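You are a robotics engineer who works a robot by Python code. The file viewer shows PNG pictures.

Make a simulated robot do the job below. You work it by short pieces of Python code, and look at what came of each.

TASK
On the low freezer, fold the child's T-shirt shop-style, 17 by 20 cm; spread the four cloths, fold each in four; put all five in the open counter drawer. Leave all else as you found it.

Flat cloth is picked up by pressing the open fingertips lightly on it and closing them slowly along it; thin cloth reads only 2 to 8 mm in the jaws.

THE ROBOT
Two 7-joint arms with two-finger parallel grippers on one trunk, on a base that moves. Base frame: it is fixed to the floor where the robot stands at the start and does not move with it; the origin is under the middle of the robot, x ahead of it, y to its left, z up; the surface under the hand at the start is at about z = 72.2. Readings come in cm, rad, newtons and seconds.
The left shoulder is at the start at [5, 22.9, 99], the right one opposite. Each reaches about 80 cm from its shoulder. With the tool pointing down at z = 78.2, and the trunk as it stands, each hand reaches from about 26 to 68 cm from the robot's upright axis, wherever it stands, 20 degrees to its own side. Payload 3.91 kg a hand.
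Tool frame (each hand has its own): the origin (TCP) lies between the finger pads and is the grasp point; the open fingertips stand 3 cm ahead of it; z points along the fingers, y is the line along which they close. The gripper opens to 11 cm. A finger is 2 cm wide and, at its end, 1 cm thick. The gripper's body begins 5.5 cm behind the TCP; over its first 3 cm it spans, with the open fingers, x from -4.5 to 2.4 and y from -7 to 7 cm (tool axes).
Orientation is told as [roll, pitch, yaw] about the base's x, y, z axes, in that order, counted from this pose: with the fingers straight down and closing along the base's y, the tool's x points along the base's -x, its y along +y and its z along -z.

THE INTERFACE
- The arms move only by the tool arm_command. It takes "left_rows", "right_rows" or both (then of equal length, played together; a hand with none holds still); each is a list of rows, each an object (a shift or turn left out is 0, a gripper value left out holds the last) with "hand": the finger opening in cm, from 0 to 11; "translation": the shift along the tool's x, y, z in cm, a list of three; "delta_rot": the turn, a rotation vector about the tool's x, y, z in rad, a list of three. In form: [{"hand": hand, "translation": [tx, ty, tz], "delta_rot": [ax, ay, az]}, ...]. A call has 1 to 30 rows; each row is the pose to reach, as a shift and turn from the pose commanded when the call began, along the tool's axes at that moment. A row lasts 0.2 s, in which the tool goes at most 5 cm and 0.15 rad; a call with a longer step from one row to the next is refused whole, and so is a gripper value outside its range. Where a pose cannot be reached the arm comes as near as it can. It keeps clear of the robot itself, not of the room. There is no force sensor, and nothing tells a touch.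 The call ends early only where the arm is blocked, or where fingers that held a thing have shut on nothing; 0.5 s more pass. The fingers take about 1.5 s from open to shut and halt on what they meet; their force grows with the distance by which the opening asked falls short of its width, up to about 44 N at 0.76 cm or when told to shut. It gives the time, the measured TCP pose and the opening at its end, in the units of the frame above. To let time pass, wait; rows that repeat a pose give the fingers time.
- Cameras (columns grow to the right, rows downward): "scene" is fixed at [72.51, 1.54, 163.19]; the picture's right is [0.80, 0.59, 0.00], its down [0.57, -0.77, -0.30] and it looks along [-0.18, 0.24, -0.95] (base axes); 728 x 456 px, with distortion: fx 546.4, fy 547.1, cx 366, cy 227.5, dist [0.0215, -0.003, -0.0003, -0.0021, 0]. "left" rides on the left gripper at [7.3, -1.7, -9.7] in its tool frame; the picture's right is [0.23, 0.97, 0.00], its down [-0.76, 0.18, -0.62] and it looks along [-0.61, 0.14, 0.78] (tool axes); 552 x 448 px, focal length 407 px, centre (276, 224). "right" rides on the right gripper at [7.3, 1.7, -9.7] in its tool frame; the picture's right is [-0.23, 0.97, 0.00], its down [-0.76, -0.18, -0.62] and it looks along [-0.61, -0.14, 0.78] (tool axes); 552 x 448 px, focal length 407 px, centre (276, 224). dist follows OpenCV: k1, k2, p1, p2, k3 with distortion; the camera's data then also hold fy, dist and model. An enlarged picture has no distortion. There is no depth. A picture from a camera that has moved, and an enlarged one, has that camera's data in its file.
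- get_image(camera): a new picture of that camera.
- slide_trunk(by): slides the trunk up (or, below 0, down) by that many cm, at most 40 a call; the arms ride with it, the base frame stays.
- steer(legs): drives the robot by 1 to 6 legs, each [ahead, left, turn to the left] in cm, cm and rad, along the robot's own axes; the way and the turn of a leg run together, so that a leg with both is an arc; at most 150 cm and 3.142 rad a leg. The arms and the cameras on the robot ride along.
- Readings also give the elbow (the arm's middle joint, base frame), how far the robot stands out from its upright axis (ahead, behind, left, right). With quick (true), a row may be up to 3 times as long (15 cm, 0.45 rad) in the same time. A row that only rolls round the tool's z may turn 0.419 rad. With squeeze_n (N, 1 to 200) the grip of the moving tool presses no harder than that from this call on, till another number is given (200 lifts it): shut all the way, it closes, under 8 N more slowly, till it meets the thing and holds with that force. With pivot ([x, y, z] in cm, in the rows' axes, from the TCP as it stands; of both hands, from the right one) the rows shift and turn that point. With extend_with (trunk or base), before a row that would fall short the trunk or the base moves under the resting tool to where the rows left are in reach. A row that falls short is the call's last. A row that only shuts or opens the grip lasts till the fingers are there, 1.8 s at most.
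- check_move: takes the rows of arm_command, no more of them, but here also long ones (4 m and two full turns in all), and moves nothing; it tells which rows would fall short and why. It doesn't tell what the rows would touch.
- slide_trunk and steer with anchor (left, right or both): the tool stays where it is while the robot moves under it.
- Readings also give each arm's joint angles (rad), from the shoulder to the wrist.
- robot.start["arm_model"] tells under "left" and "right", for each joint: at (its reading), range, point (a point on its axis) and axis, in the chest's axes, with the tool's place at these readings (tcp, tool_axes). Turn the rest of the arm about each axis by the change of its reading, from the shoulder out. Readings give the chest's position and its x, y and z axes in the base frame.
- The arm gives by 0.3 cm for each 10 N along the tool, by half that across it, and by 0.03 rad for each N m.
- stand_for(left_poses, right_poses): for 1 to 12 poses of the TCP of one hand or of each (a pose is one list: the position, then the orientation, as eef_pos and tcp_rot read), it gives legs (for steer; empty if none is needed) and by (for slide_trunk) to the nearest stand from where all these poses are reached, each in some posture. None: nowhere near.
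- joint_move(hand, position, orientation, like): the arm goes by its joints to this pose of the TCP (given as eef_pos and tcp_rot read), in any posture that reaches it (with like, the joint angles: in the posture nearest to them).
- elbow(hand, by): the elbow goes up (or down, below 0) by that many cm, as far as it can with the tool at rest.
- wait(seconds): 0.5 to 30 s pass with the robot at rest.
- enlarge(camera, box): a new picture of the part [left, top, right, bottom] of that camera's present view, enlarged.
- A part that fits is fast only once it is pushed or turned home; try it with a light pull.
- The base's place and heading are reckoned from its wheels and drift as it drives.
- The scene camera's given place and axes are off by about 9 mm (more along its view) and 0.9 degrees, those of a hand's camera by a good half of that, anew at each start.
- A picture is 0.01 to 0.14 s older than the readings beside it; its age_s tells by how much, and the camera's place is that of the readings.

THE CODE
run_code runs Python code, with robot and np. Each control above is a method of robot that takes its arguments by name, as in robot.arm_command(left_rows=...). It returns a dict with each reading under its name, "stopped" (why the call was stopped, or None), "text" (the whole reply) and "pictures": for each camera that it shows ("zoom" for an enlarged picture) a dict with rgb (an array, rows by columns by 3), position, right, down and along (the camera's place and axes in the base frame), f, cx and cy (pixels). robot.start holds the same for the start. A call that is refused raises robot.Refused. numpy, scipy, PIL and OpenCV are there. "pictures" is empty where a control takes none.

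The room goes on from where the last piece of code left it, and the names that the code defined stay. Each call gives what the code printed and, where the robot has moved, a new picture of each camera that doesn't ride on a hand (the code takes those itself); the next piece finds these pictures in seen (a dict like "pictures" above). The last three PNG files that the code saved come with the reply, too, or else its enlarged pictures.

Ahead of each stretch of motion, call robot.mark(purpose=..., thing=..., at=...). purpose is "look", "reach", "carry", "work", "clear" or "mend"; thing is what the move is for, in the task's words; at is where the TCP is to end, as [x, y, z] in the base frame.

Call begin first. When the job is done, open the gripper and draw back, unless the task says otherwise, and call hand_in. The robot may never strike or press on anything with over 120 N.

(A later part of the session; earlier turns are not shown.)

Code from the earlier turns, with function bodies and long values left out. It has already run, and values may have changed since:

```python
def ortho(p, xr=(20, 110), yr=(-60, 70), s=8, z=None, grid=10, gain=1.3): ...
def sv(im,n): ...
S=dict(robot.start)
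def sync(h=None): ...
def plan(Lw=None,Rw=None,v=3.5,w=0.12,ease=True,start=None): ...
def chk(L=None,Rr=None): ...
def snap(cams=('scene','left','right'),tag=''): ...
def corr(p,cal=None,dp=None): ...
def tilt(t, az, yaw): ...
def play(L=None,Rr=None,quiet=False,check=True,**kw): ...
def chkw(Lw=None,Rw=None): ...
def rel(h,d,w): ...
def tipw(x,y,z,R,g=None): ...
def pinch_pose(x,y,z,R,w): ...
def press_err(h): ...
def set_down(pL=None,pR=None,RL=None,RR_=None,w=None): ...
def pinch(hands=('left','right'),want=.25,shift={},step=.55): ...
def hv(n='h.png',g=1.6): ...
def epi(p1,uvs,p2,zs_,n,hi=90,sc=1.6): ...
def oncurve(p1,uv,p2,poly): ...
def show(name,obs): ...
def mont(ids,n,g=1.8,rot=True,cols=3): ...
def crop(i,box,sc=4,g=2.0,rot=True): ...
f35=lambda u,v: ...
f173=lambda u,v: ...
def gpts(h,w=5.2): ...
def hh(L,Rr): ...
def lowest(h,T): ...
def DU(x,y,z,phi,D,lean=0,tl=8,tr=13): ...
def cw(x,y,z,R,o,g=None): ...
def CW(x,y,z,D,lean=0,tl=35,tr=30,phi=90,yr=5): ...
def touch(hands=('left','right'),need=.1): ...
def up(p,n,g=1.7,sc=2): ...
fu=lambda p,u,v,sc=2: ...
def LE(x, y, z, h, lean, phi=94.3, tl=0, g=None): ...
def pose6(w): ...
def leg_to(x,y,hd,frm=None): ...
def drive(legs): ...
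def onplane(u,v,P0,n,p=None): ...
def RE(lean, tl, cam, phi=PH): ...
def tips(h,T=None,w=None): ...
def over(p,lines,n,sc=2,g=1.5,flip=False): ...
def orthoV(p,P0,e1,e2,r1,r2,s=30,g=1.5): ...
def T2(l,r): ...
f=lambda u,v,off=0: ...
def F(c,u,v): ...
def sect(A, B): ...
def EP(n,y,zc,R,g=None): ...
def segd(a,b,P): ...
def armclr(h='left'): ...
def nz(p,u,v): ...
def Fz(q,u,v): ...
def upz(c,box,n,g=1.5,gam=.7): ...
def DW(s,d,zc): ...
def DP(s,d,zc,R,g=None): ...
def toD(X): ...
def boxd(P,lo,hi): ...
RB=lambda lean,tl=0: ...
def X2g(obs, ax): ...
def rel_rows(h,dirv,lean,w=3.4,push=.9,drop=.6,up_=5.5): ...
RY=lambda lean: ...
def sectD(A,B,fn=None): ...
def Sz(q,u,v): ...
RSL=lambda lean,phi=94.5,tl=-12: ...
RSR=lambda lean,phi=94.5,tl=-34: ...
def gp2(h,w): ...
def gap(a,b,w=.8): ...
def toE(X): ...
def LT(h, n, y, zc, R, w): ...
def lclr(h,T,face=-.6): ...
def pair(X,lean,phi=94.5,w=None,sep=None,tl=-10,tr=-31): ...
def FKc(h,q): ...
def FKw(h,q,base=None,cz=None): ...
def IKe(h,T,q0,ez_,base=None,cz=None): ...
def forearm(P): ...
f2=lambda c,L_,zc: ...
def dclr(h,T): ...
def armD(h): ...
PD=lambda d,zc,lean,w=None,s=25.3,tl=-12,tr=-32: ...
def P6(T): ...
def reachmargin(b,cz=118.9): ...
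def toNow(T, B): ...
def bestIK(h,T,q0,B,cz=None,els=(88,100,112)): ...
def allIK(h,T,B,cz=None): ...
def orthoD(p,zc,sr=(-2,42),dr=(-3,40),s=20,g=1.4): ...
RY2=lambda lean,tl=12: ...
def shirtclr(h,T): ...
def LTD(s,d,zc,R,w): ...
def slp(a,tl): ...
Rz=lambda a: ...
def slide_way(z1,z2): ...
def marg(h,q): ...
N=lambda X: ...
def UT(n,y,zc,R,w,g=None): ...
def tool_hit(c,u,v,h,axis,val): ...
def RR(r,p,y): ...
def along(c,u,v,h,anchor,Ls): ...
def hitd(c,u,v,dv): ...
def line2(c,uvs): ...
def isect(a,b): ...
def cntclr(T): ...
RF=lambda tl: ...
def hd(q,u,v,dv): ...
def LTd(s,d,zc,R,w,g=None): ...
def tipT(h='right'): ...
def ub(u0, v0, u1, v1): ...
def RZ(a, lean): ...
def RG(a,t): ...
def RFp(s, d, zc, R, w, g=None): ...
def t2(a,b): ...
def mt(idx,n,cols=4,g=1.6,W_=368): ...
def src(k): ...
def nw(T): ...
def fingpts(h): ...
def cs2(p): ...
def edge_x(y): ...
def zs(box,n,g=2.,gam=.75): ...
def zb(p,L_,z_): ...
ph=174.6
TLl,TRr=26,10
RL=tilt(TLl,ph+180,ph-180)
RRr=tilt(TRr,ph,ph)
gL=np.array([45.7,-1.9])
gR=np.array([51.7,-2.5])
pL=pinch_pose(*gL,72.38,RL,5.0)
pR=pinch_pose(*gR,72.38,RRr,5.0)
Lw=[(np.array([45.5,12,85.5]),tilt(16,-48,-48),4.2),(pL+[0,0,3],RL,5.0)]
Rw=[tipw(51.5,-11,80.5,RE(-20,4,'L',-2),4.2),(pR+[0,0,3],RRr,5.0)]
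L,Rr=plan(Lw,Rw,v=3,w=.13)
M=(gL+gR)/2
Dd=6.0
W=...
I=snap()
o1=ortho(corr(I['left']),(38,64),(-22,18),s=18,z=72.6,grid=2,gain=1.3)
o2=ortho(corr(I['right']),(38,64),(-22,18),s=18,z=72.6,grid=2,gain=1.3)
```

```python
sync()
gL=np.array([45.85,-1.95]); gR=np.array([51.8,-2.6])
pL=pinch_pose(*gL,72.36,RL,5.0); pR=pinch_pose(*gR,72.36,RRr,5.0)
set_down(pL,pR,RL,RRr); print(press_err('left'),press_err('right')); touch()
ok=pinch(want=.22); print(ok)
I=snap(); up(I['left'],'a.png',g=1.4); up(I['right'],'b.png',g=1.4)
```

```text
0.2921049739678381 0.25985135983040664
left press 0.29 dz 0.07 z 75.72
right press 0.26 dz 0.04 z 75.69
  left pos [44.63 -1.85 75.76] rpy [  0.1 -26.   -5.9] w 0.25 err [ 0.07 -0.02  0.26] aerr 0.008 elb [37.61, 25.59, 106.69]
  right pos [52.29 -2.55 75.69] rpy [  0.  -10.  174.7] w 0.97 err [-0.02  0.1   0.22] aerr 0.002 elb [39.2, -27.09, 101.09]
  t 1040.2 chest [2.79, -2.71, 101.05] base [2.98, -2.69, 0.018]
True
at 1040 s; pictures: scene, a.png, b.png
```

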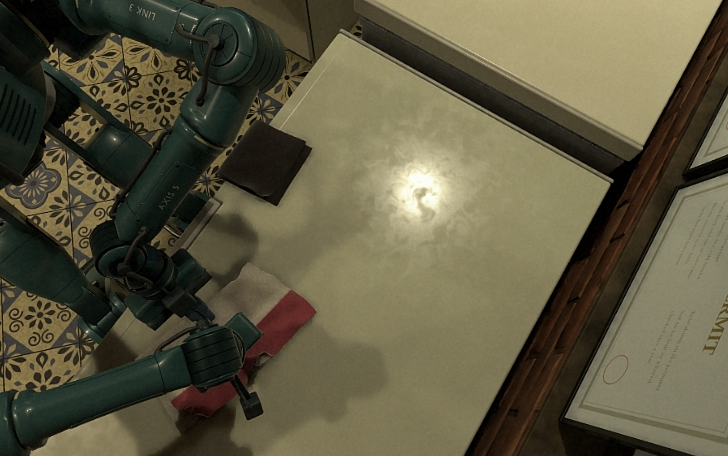

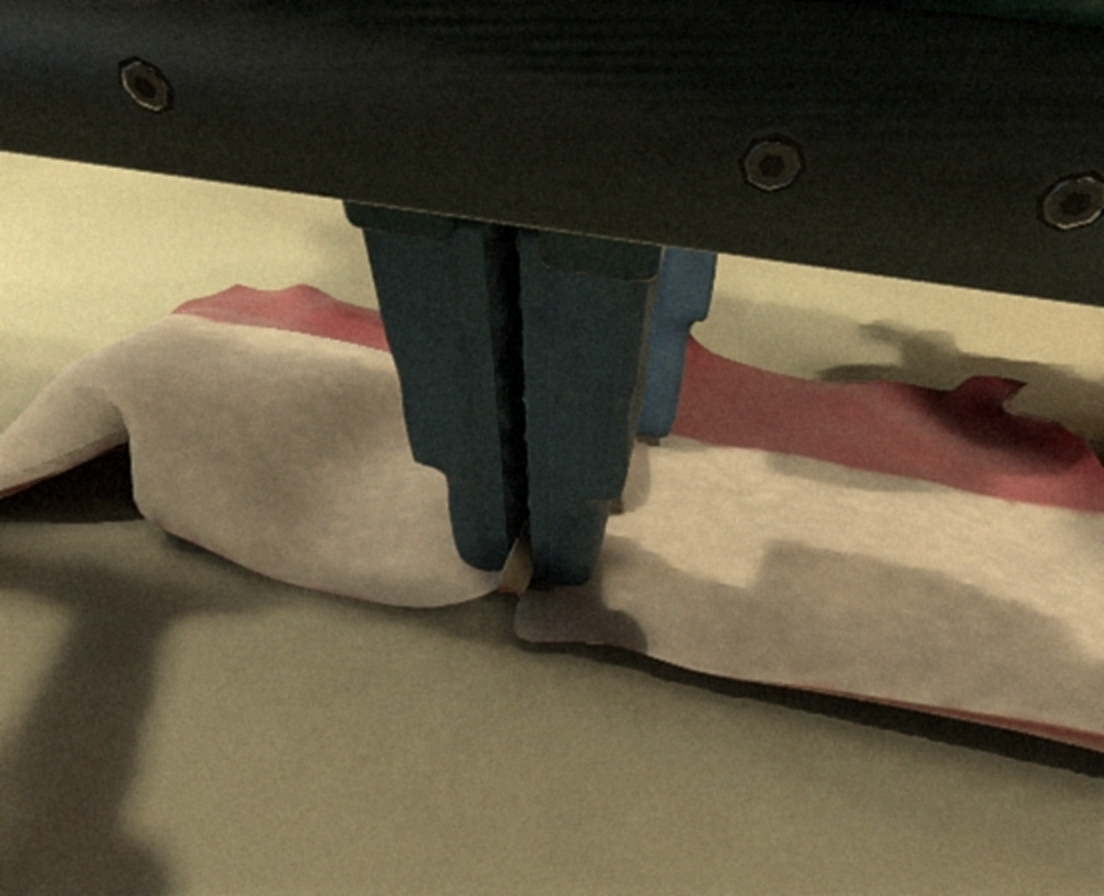

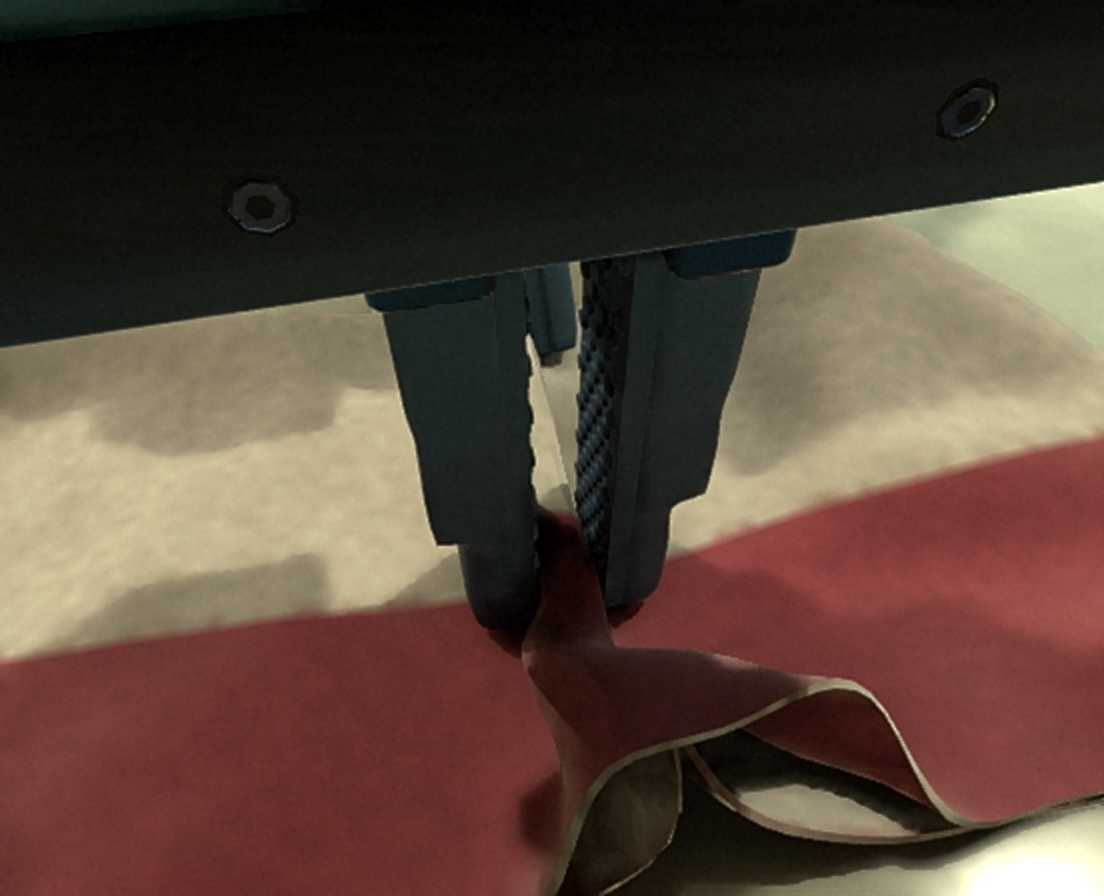

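```python
pr=upz('right',ub(440,480,1000,895),'a.png',1.7,.6)
pl=upz('left',ub(420,480,680,680),'b.png',1.7,.6)
pz=zs([215,325,305,385],'c.png',1.8,.7)
```

```text
at 1040 s; pictures: a.png, b.png, c.png
```

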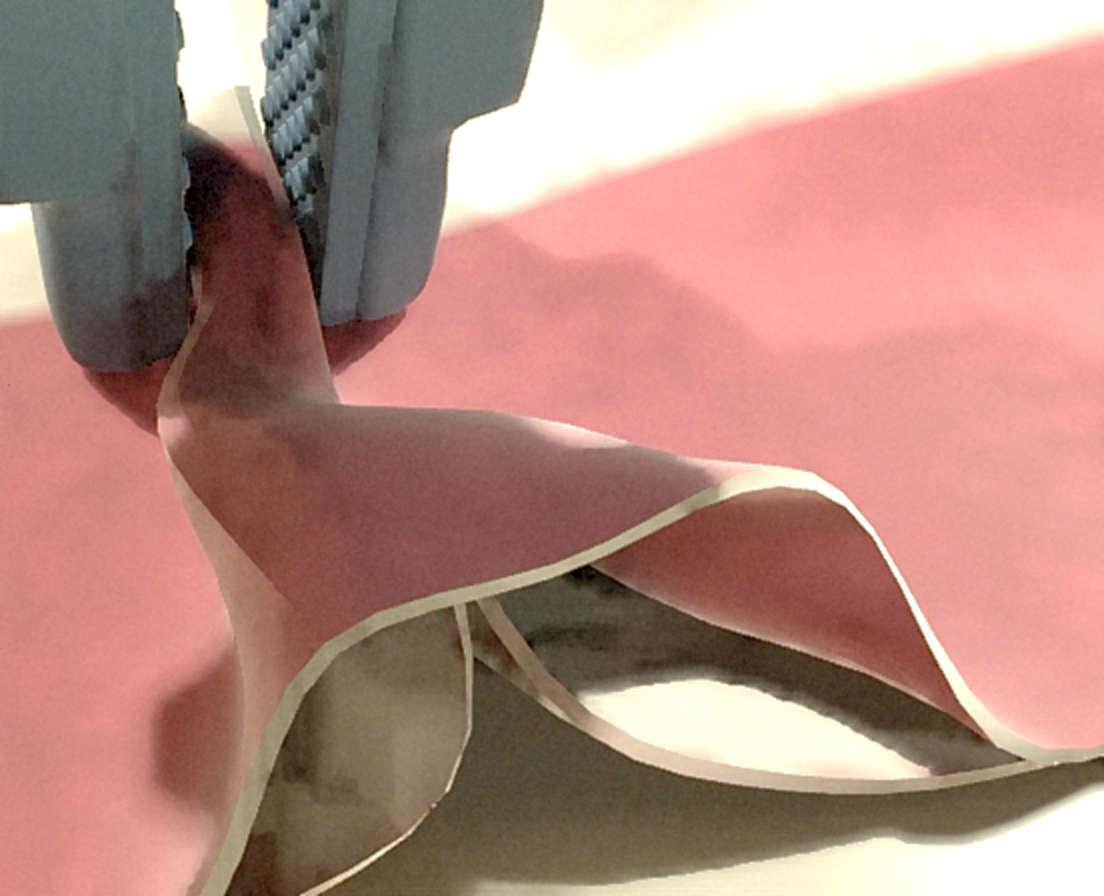

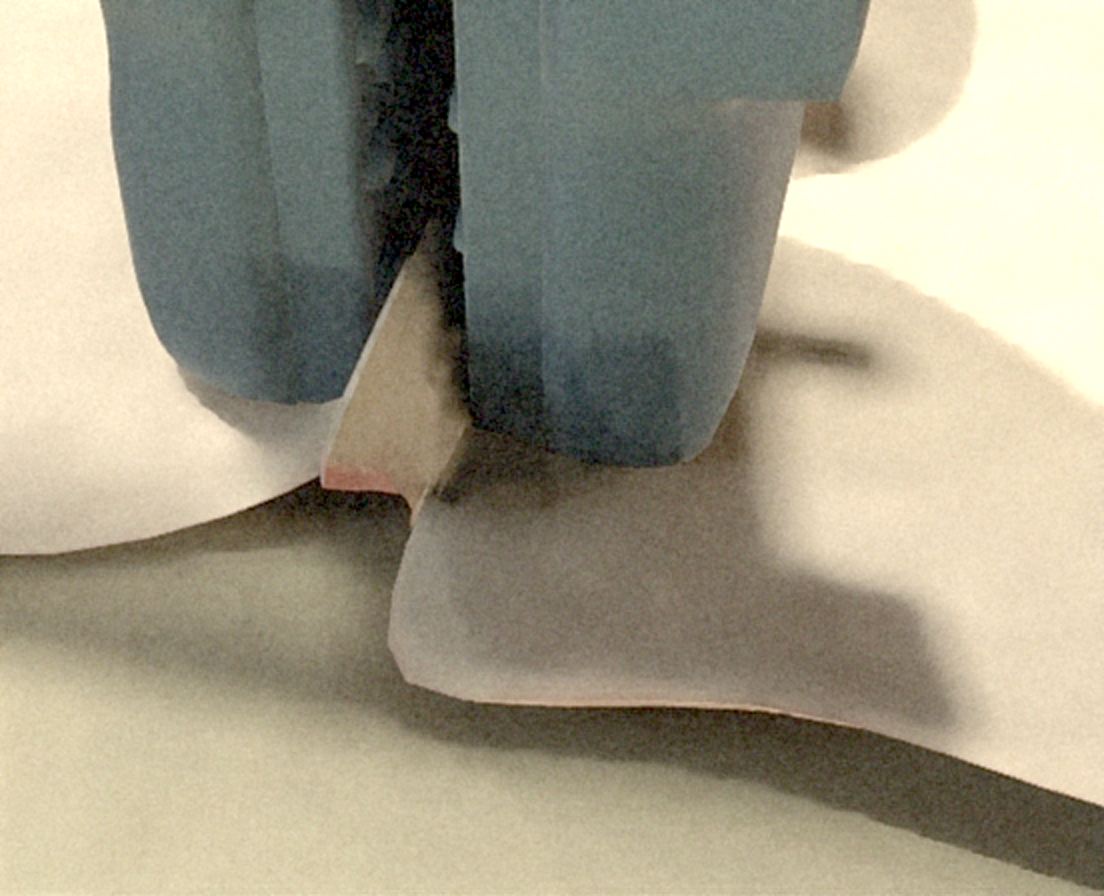

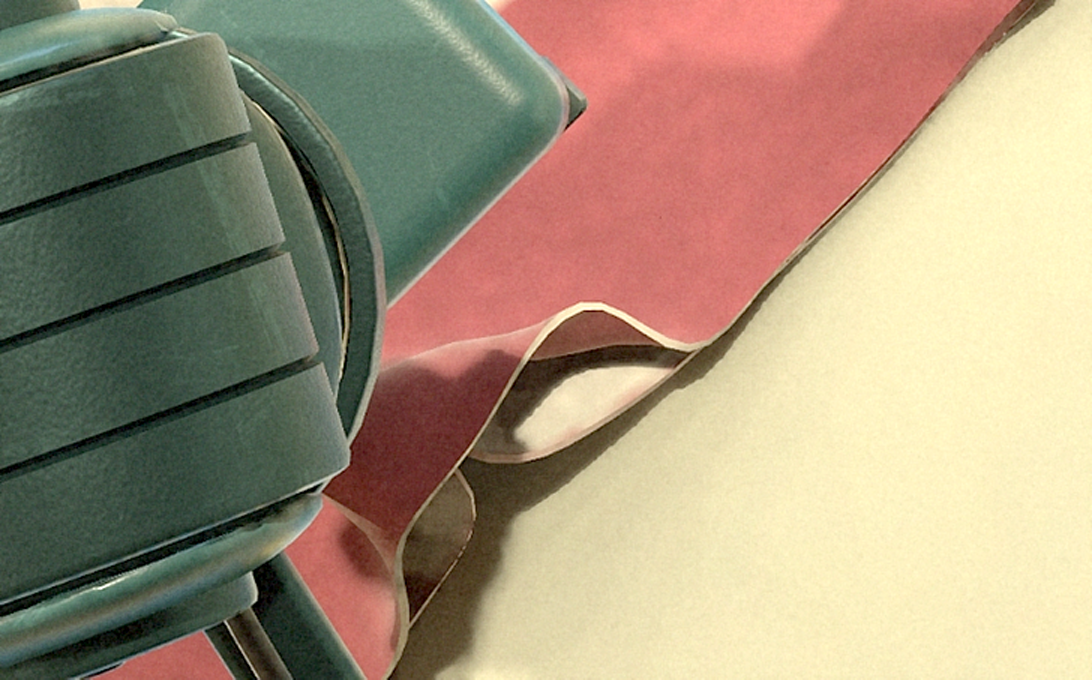

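```python
robot.mark(purpose='work',thing='striped cloth (second fold)',at=[50,-11,77])
L,Rr=plan([rel('left',[0,0,5],None)],[rel('right',[0,0,5],None)],v=1.6)
play(L,Rr)
I=snap(); up(I['left'],'a.png',g=1.4); up(I['right'],'b.png',g=1.4)
pz=zs([170,270,330,420],'c.png',1.6,.7)
```

```text
left pos [44.59 -1.72 80.53] rpy [  0.1 -25.8  -5.5] w 0.25 err [0.03 0.11 0.03] aerr 0.004 elb [36.61, 26.48, 109.89]
  right pos [52.29 -2.62 80.56] rpy [  0.  -10.1 174.7] w 0.95 err [-0.02  0.03  0.09] aerr 0.002 elb [39.09, -27.58, 103.61]
  t 1041.6 chest [2.87, -2.72, 101.0] base [2.98, -2.69, 0.018]
at 1042 s; pictures: scene, a.png, b.png, c.png
```

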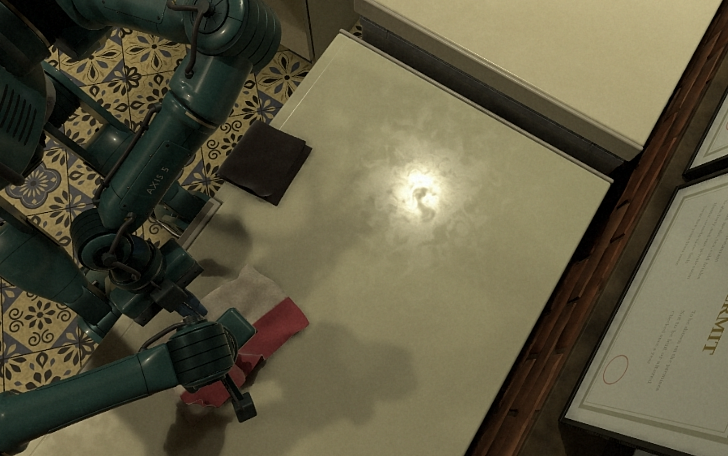

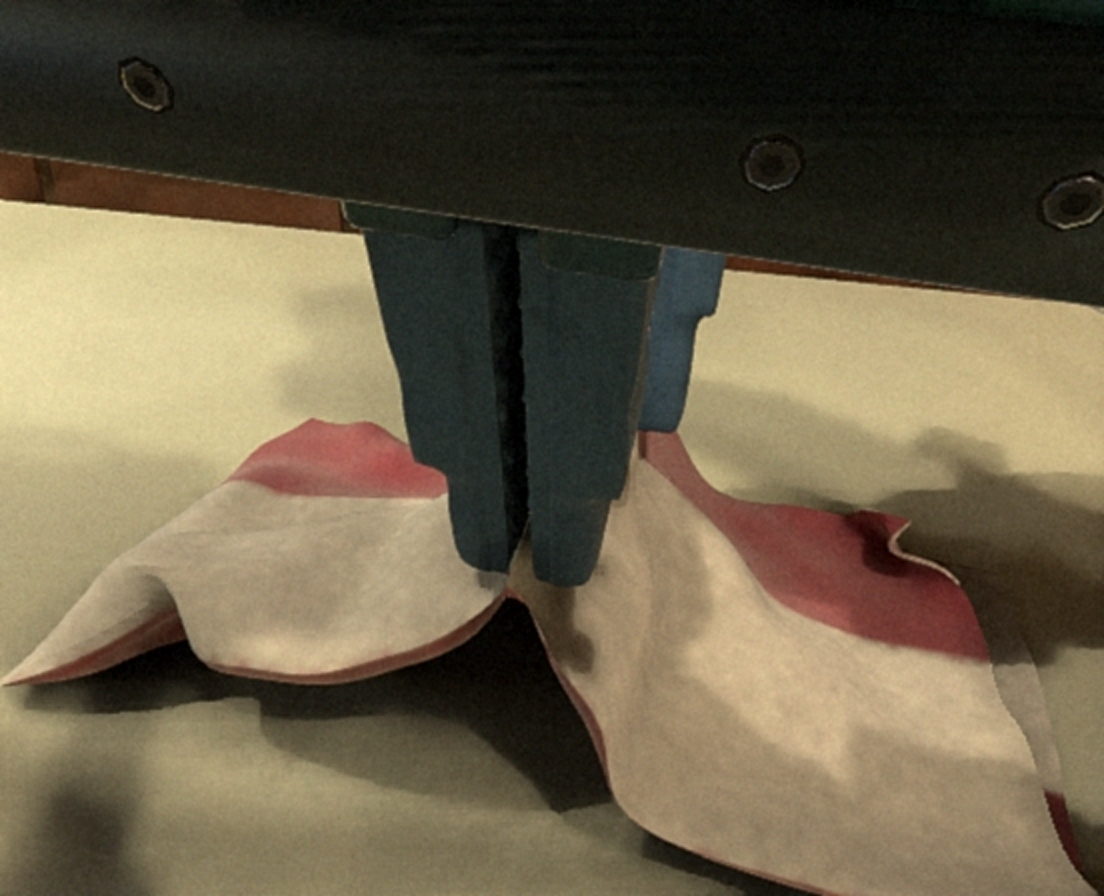

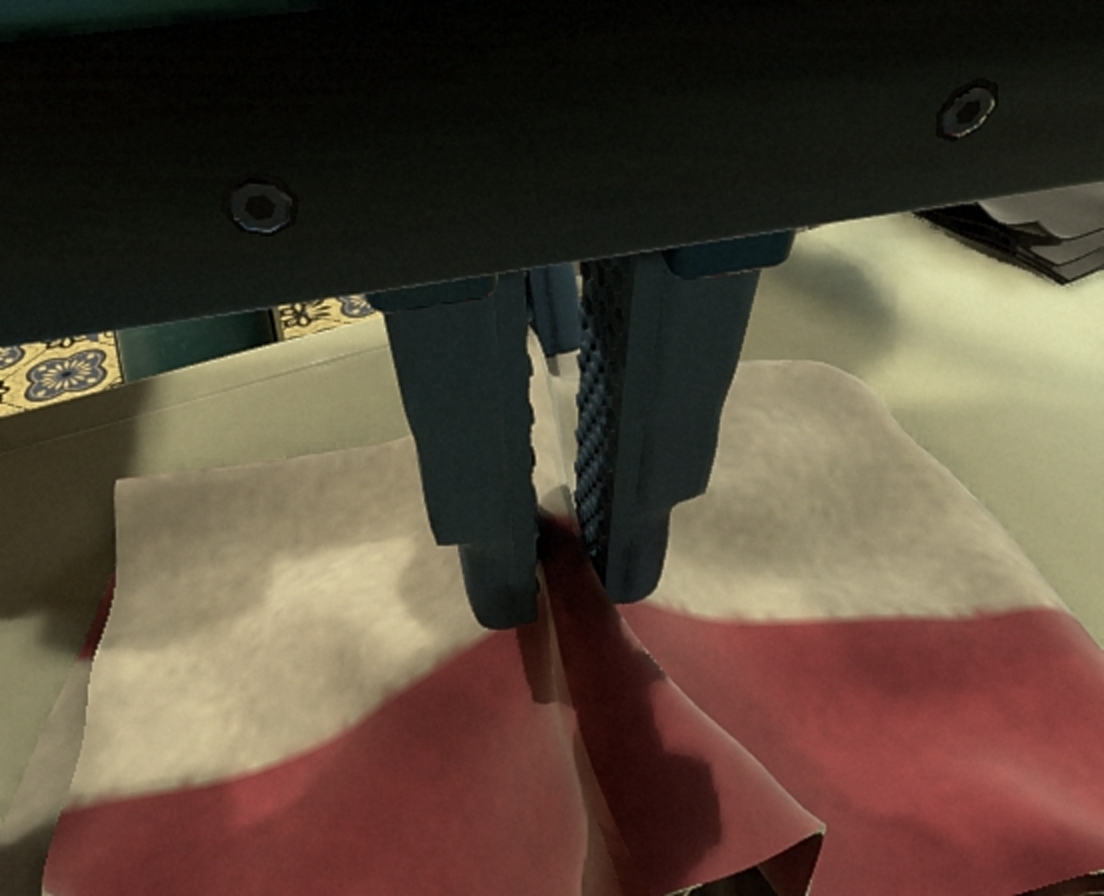

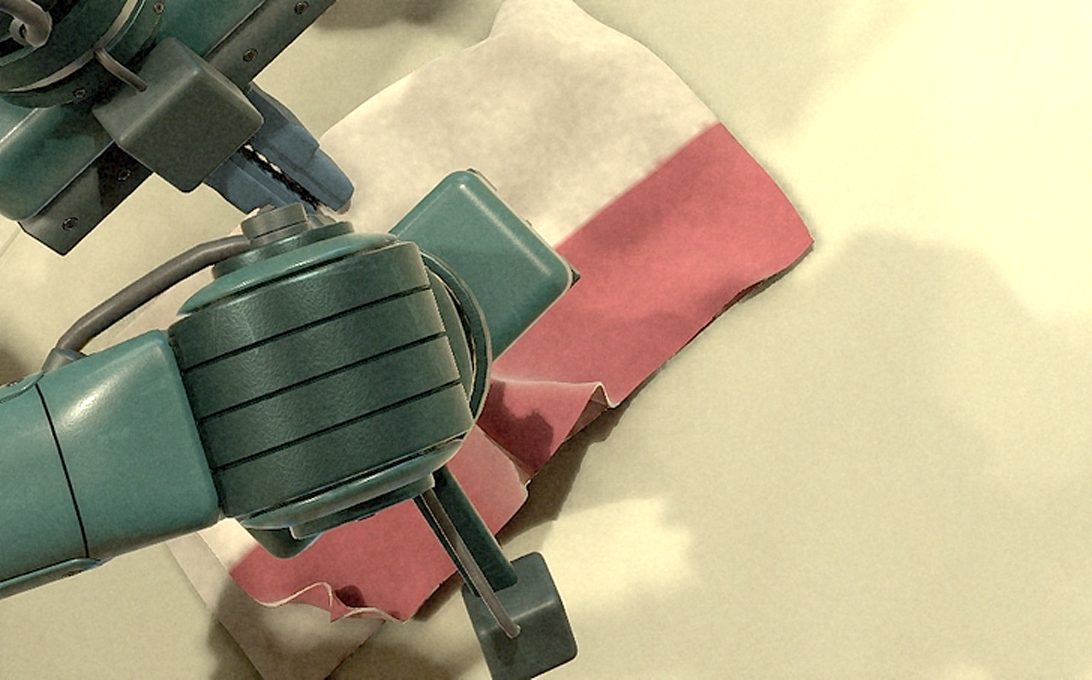

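```python
pz=zs([225,335,295,390],'a.png',2.2,.65)
pl=upz('left',ub(400,520,760,880),'b.png',2.2,.6)
pl2=upz('left',ub(0,480,300,760),'c.png',2.0,.6)
```

```text
at 1042 s; pictures: a.png, b.png, c.png
```

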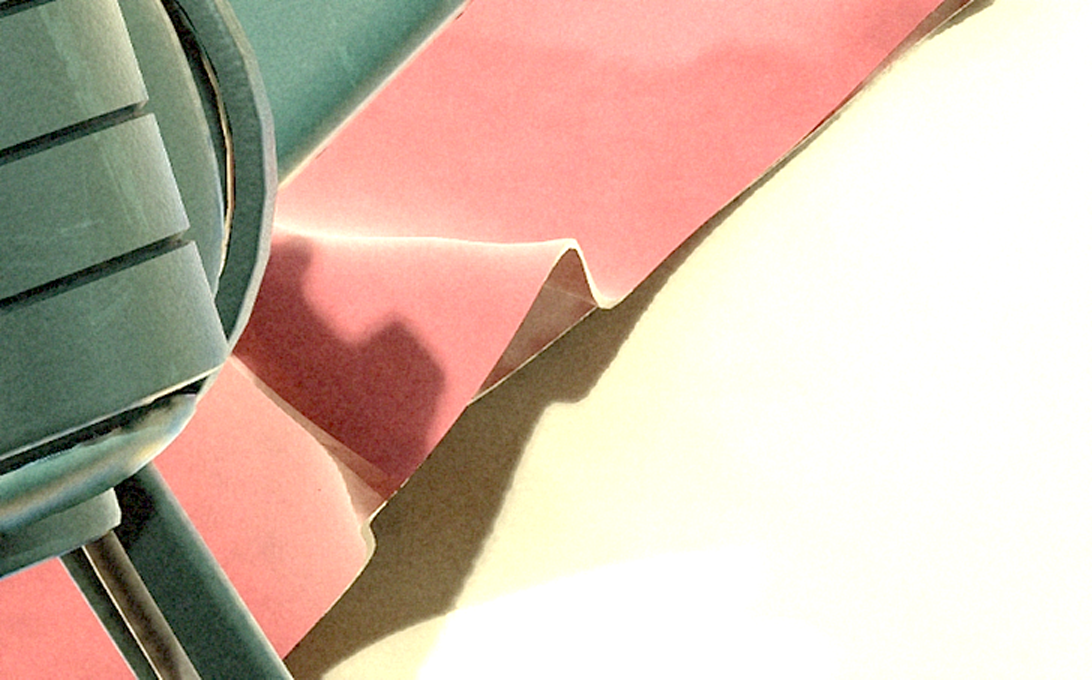

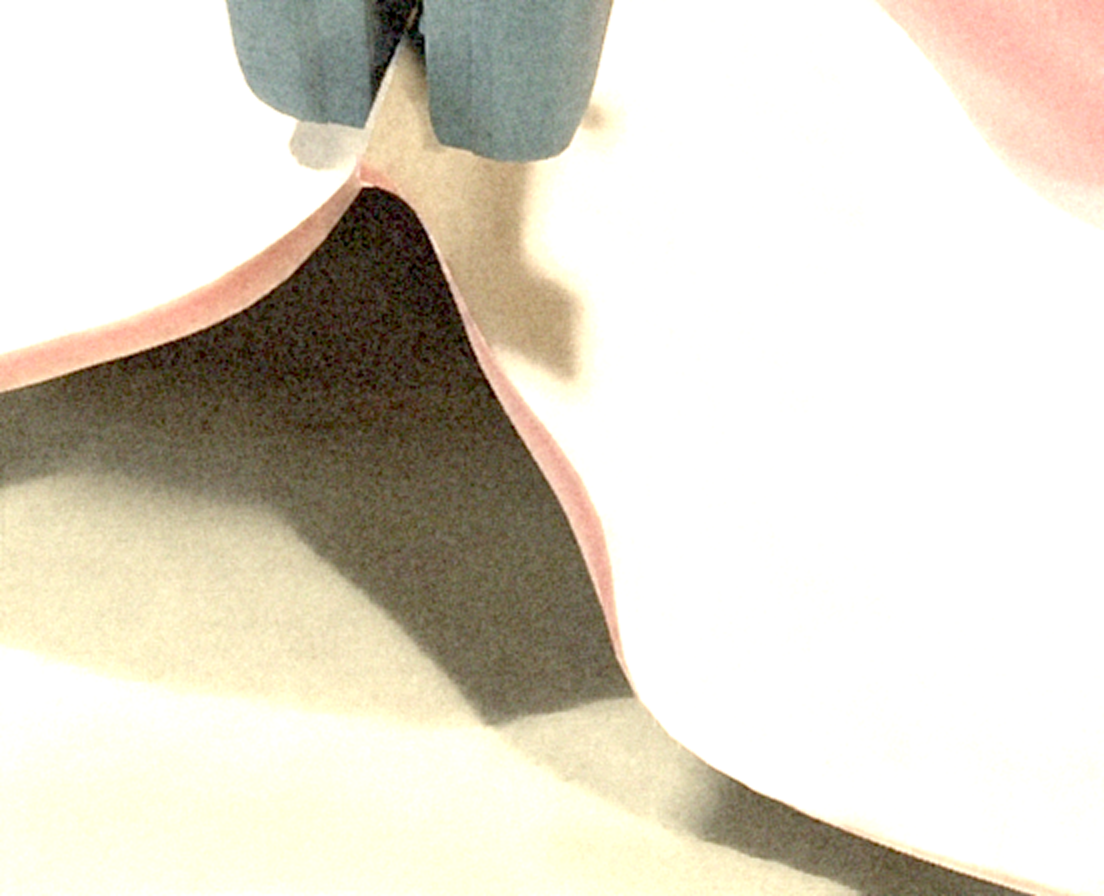

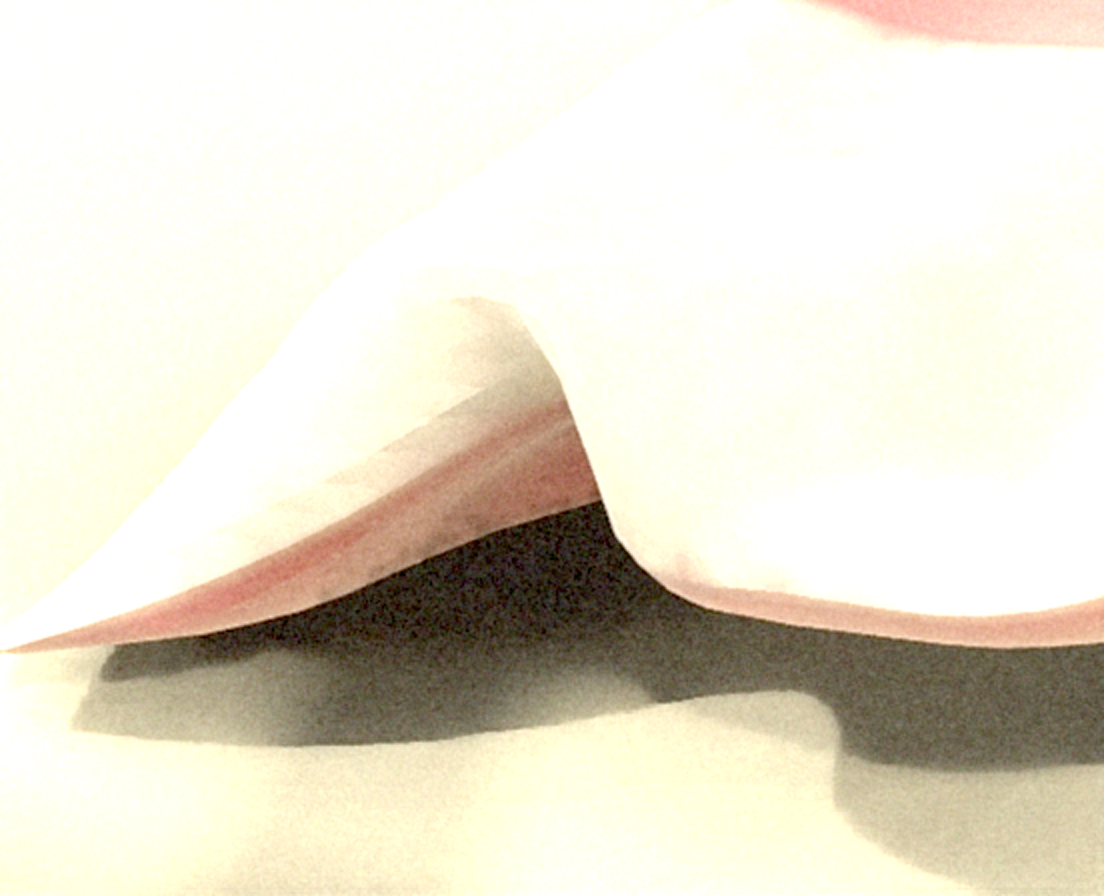

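```python
L,Rr=plan([rel('left',[0,0,4.5],None)],[rel('right',[0,0,4.5],None)],v=1.6)
play(L,Rr)
I=snap(); up(I['left'],'a.png',g=1.4); up(I['right'],'b.png',g=1.4)
pz=zs([175,300,315,420],'c.png',1.7,.7)
```

```text
left pos [44.63 -1.79 85.  ] rpy [  0.1 -25.8  -5.5] w 0.25 err [0.07 0.04 0.  ] aerr 0.004 elb [35.48, 27.21, 112.51]
  right pos [52.27 -2.58 85.03] rpy [  0.  -10.1 174.7] w 0.95 err [-0.04  0.07  0.06] aerr 0.002 elb [38.79, -27.79, 105.82]
  t 1043.2 chest [2.87, -2.72, 100.96] base [2.98, -2.69, 0.018]
at 1043 s; pictures: scene, a.png, b.png, c.png
```

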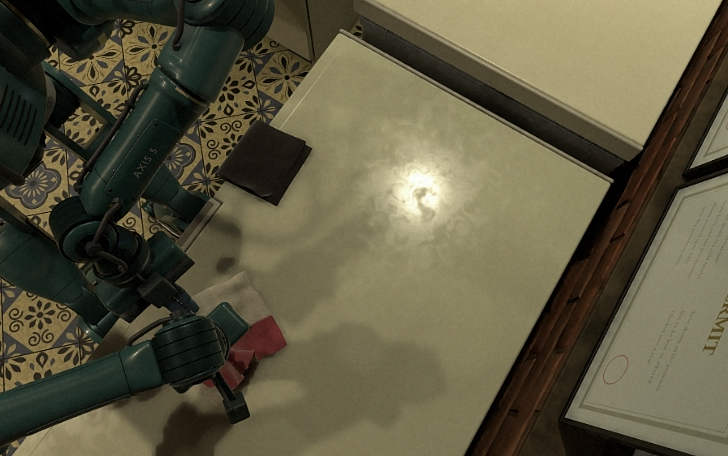

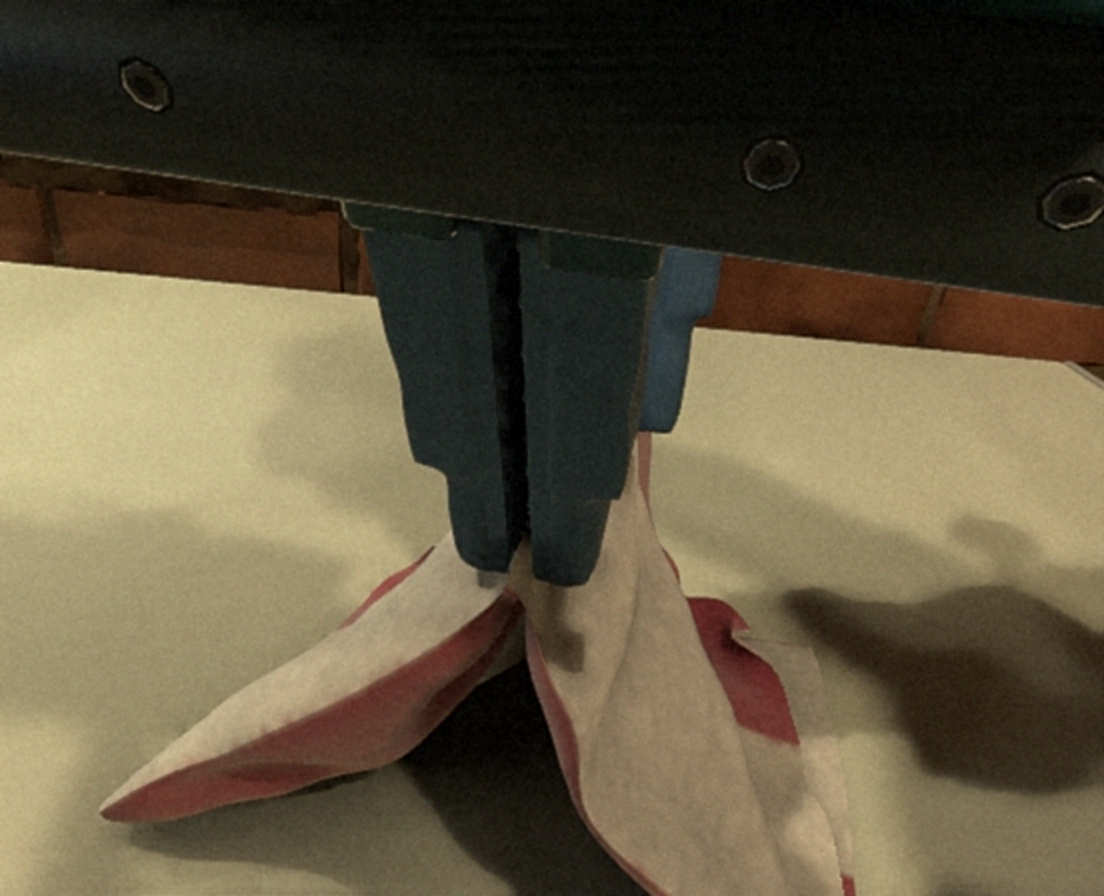

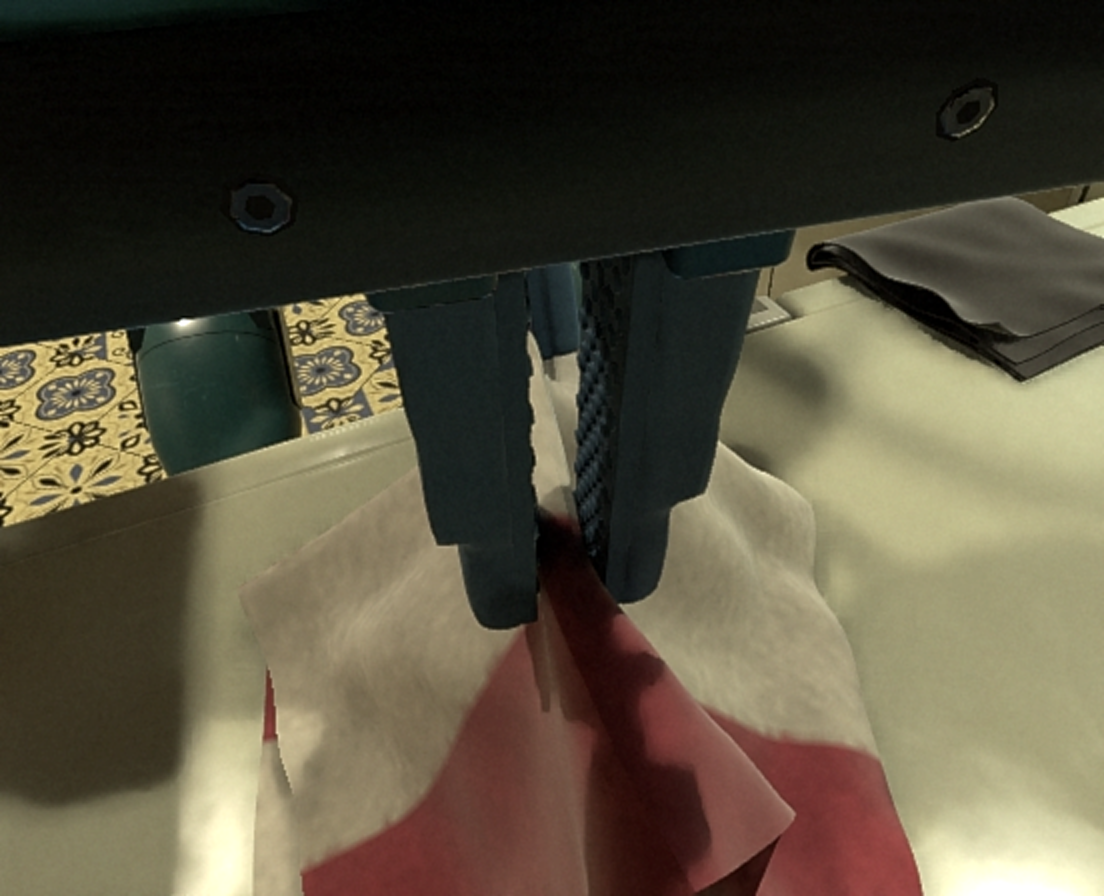

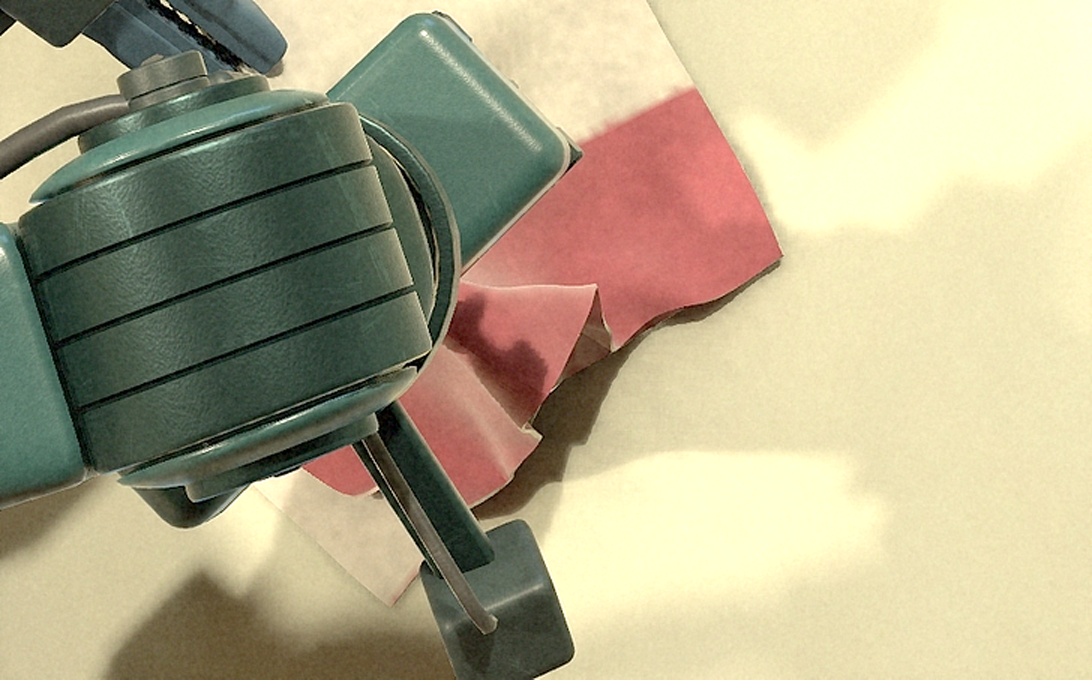

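```python
robot.mark(purpose='mend',thing='striped cloth (lay it back, pleat at the free side)',at=list(np.round(pR,1)))
L,Rr=plan([rel('left',[0,0,-6],None)],[rel('right',[0,0,-6],None)],v=2.0)
play(L,Rr)
I=snap(); up(I['left'],'a.png',g=1.4); up(I['right'],'b.png',g=1.4)
sv(ortho(cs2(I['scene']),(36,62),(-22,18),s=26,z=72.6,grid=2,gain=1.6),'o.png')
```

```text
left pos [44.59 -1.81 79.04] rpy [  0.1 -25.9  -5.5] w 0.25 err [0.03 0.02 0.04] aerr 0.003 elb [37.01, 26.21, 108.92]
  right pos [52.27 -2.56 79.03] rpy [  0.  -10.1 174.7] w 0.95 err [-0.04  0.09  0.06] aerr 0.002 elb [39.2, -27.51, 102.72]
  t 1044.5 chest [2.86, -2.73, 100.96] base [2.98, -2.69, 0.018]
at 1044 s; pictures: scene, a.png, b.png, o.png
```

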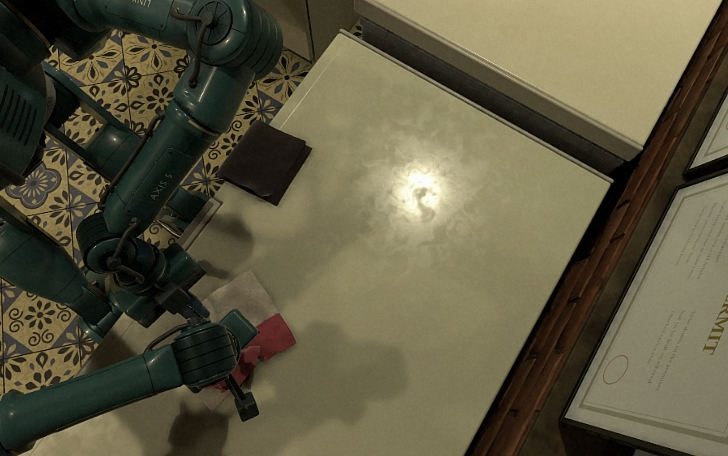

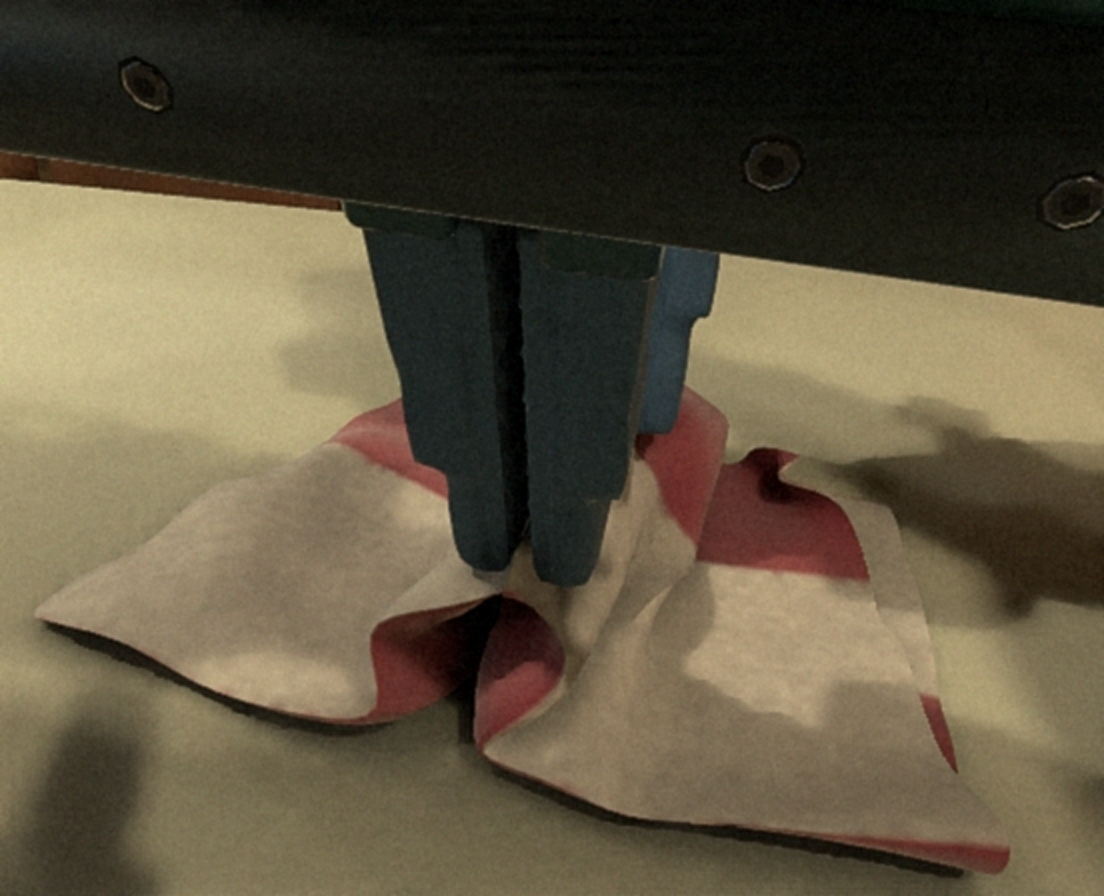

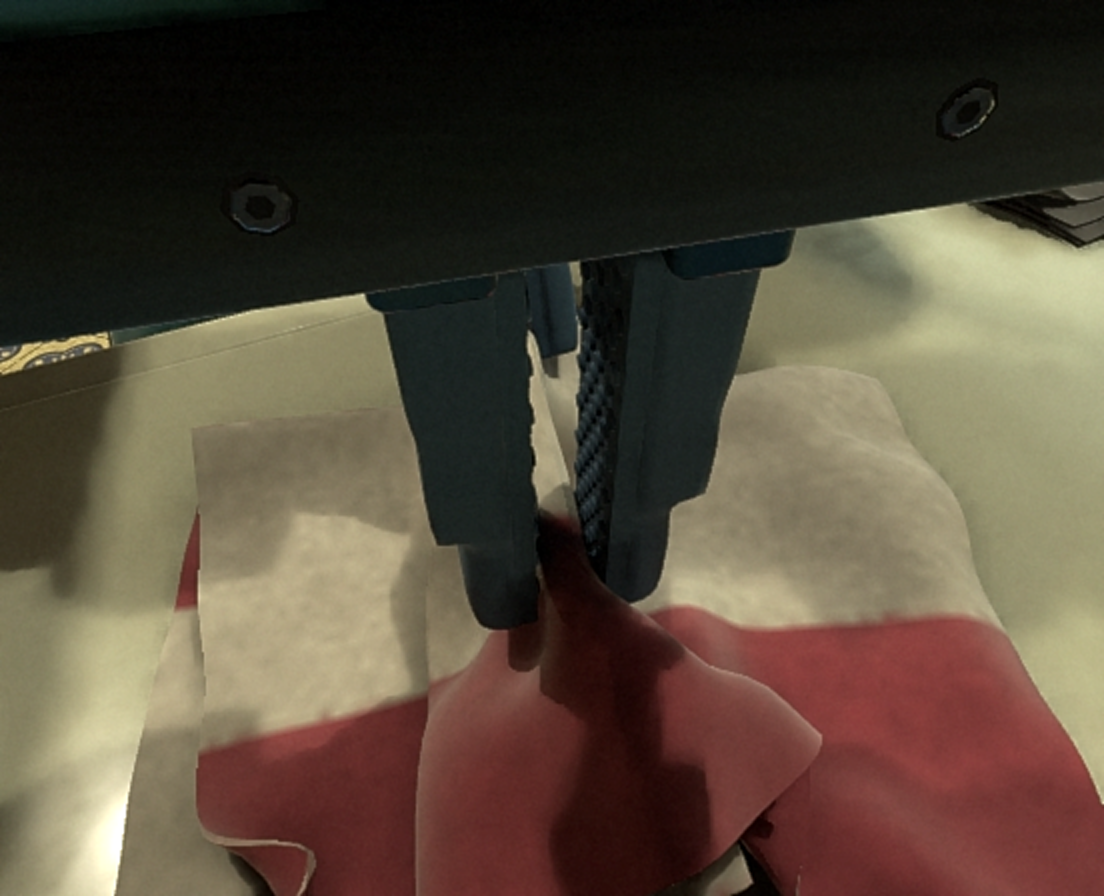

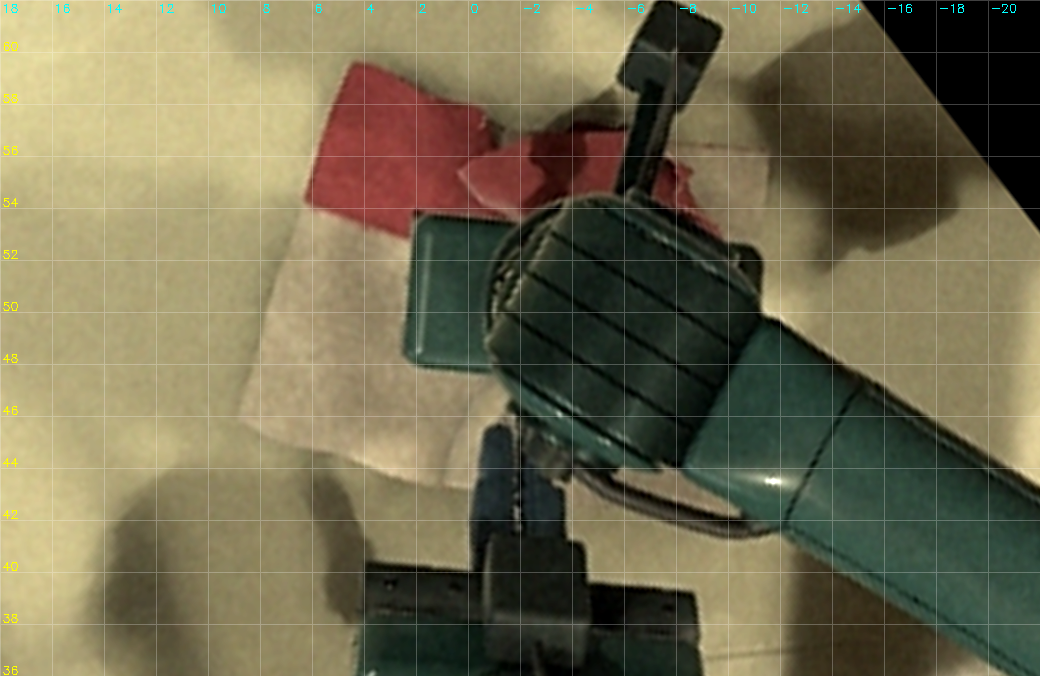

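```python
robot.mark(purpose='mend',thing='striped cloth (draw its ends apart to flatten the pleat)',at=[52,5,75.5])
TL=[rel('left',[0,0,z_],w_) for z_,w_ in((0,1.2),(.3,2.2),(1.5,2.6))]; TR=[rel('right',[0,0,z_],w_) for z_,w_ in((0,1.8),(.3,2.6),(1.5,3.0))]
st={'left':TL[-1],'right':TR[-1]}
RLp=tilt(10,-108,-108); RRp=tilt(12,88,88)
Lw=[tipw(45.5,0,80.5,tilt(22,-25,-25),3.5),tipw(48,3.8,80,tilt(15,-70,-70),5.5),tipw(51.6,4.6,77.3,RLp,7)]
Rw=[tipw(52.5,-4.5,80.5,tilt(11,155,155),3.5),tipw(51.5,-8,80,tilt(12,118,118),5.0),tipw(48.6,-8.7,77.3,RRp,6.5)]
L,Rr=plan(Lw,Rw,v=2.6,w=.135,start=st); L=TL+L; Rr=TR+Rr; print(len(L),hh(L,Rr),chk(L,Rr))
if hh(L,Rr).min()>2:
    play(L,Rr)
    I=snap(); up(I['left'],'a.png',g=1.4); up(I['right'],'b.png',g=1.4)
    o1=ortho(corr(I['left']),(38,64),(-18,14),s=22,z=72.6,grid=2,gain=1.3); o2=ortho(corr(I['right']),(38,64),(-18,14),s=22,z=72.6,grid=2,gain=1.3)
    sv(np.hstack([o1,o2]),'o.png')
```

```text
18 [2.8 2.8 2.8 3.  3.6 4.3 4.8 5.2 5.6 6.  6.4 6.6 6.5 6.3 6.1 6.1 6.1 6.1] every row is in reach
  left pos [51.81  5.11 80.14] rpy [   0.   -10.2 -108.4] w 6.88 err [ 0.05  0.02 -0.07] aerr 0.008 elb [35.89, 32.39, 104.8]
  right pos [48.52 -9.24 80.2 ] rpy [ -0.2 -12.2  87.7] w 6.39 err [-0.06  0.07  0.01] aerr 0.008 elb [35.5, -39.11, 107.02]
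  t 1049.2 chest [2.87, -2.71, 101.05] base [2.98, -2.69, 0.018]
at 1049 s; pictures: scene, a.png, b.png, o.png
```

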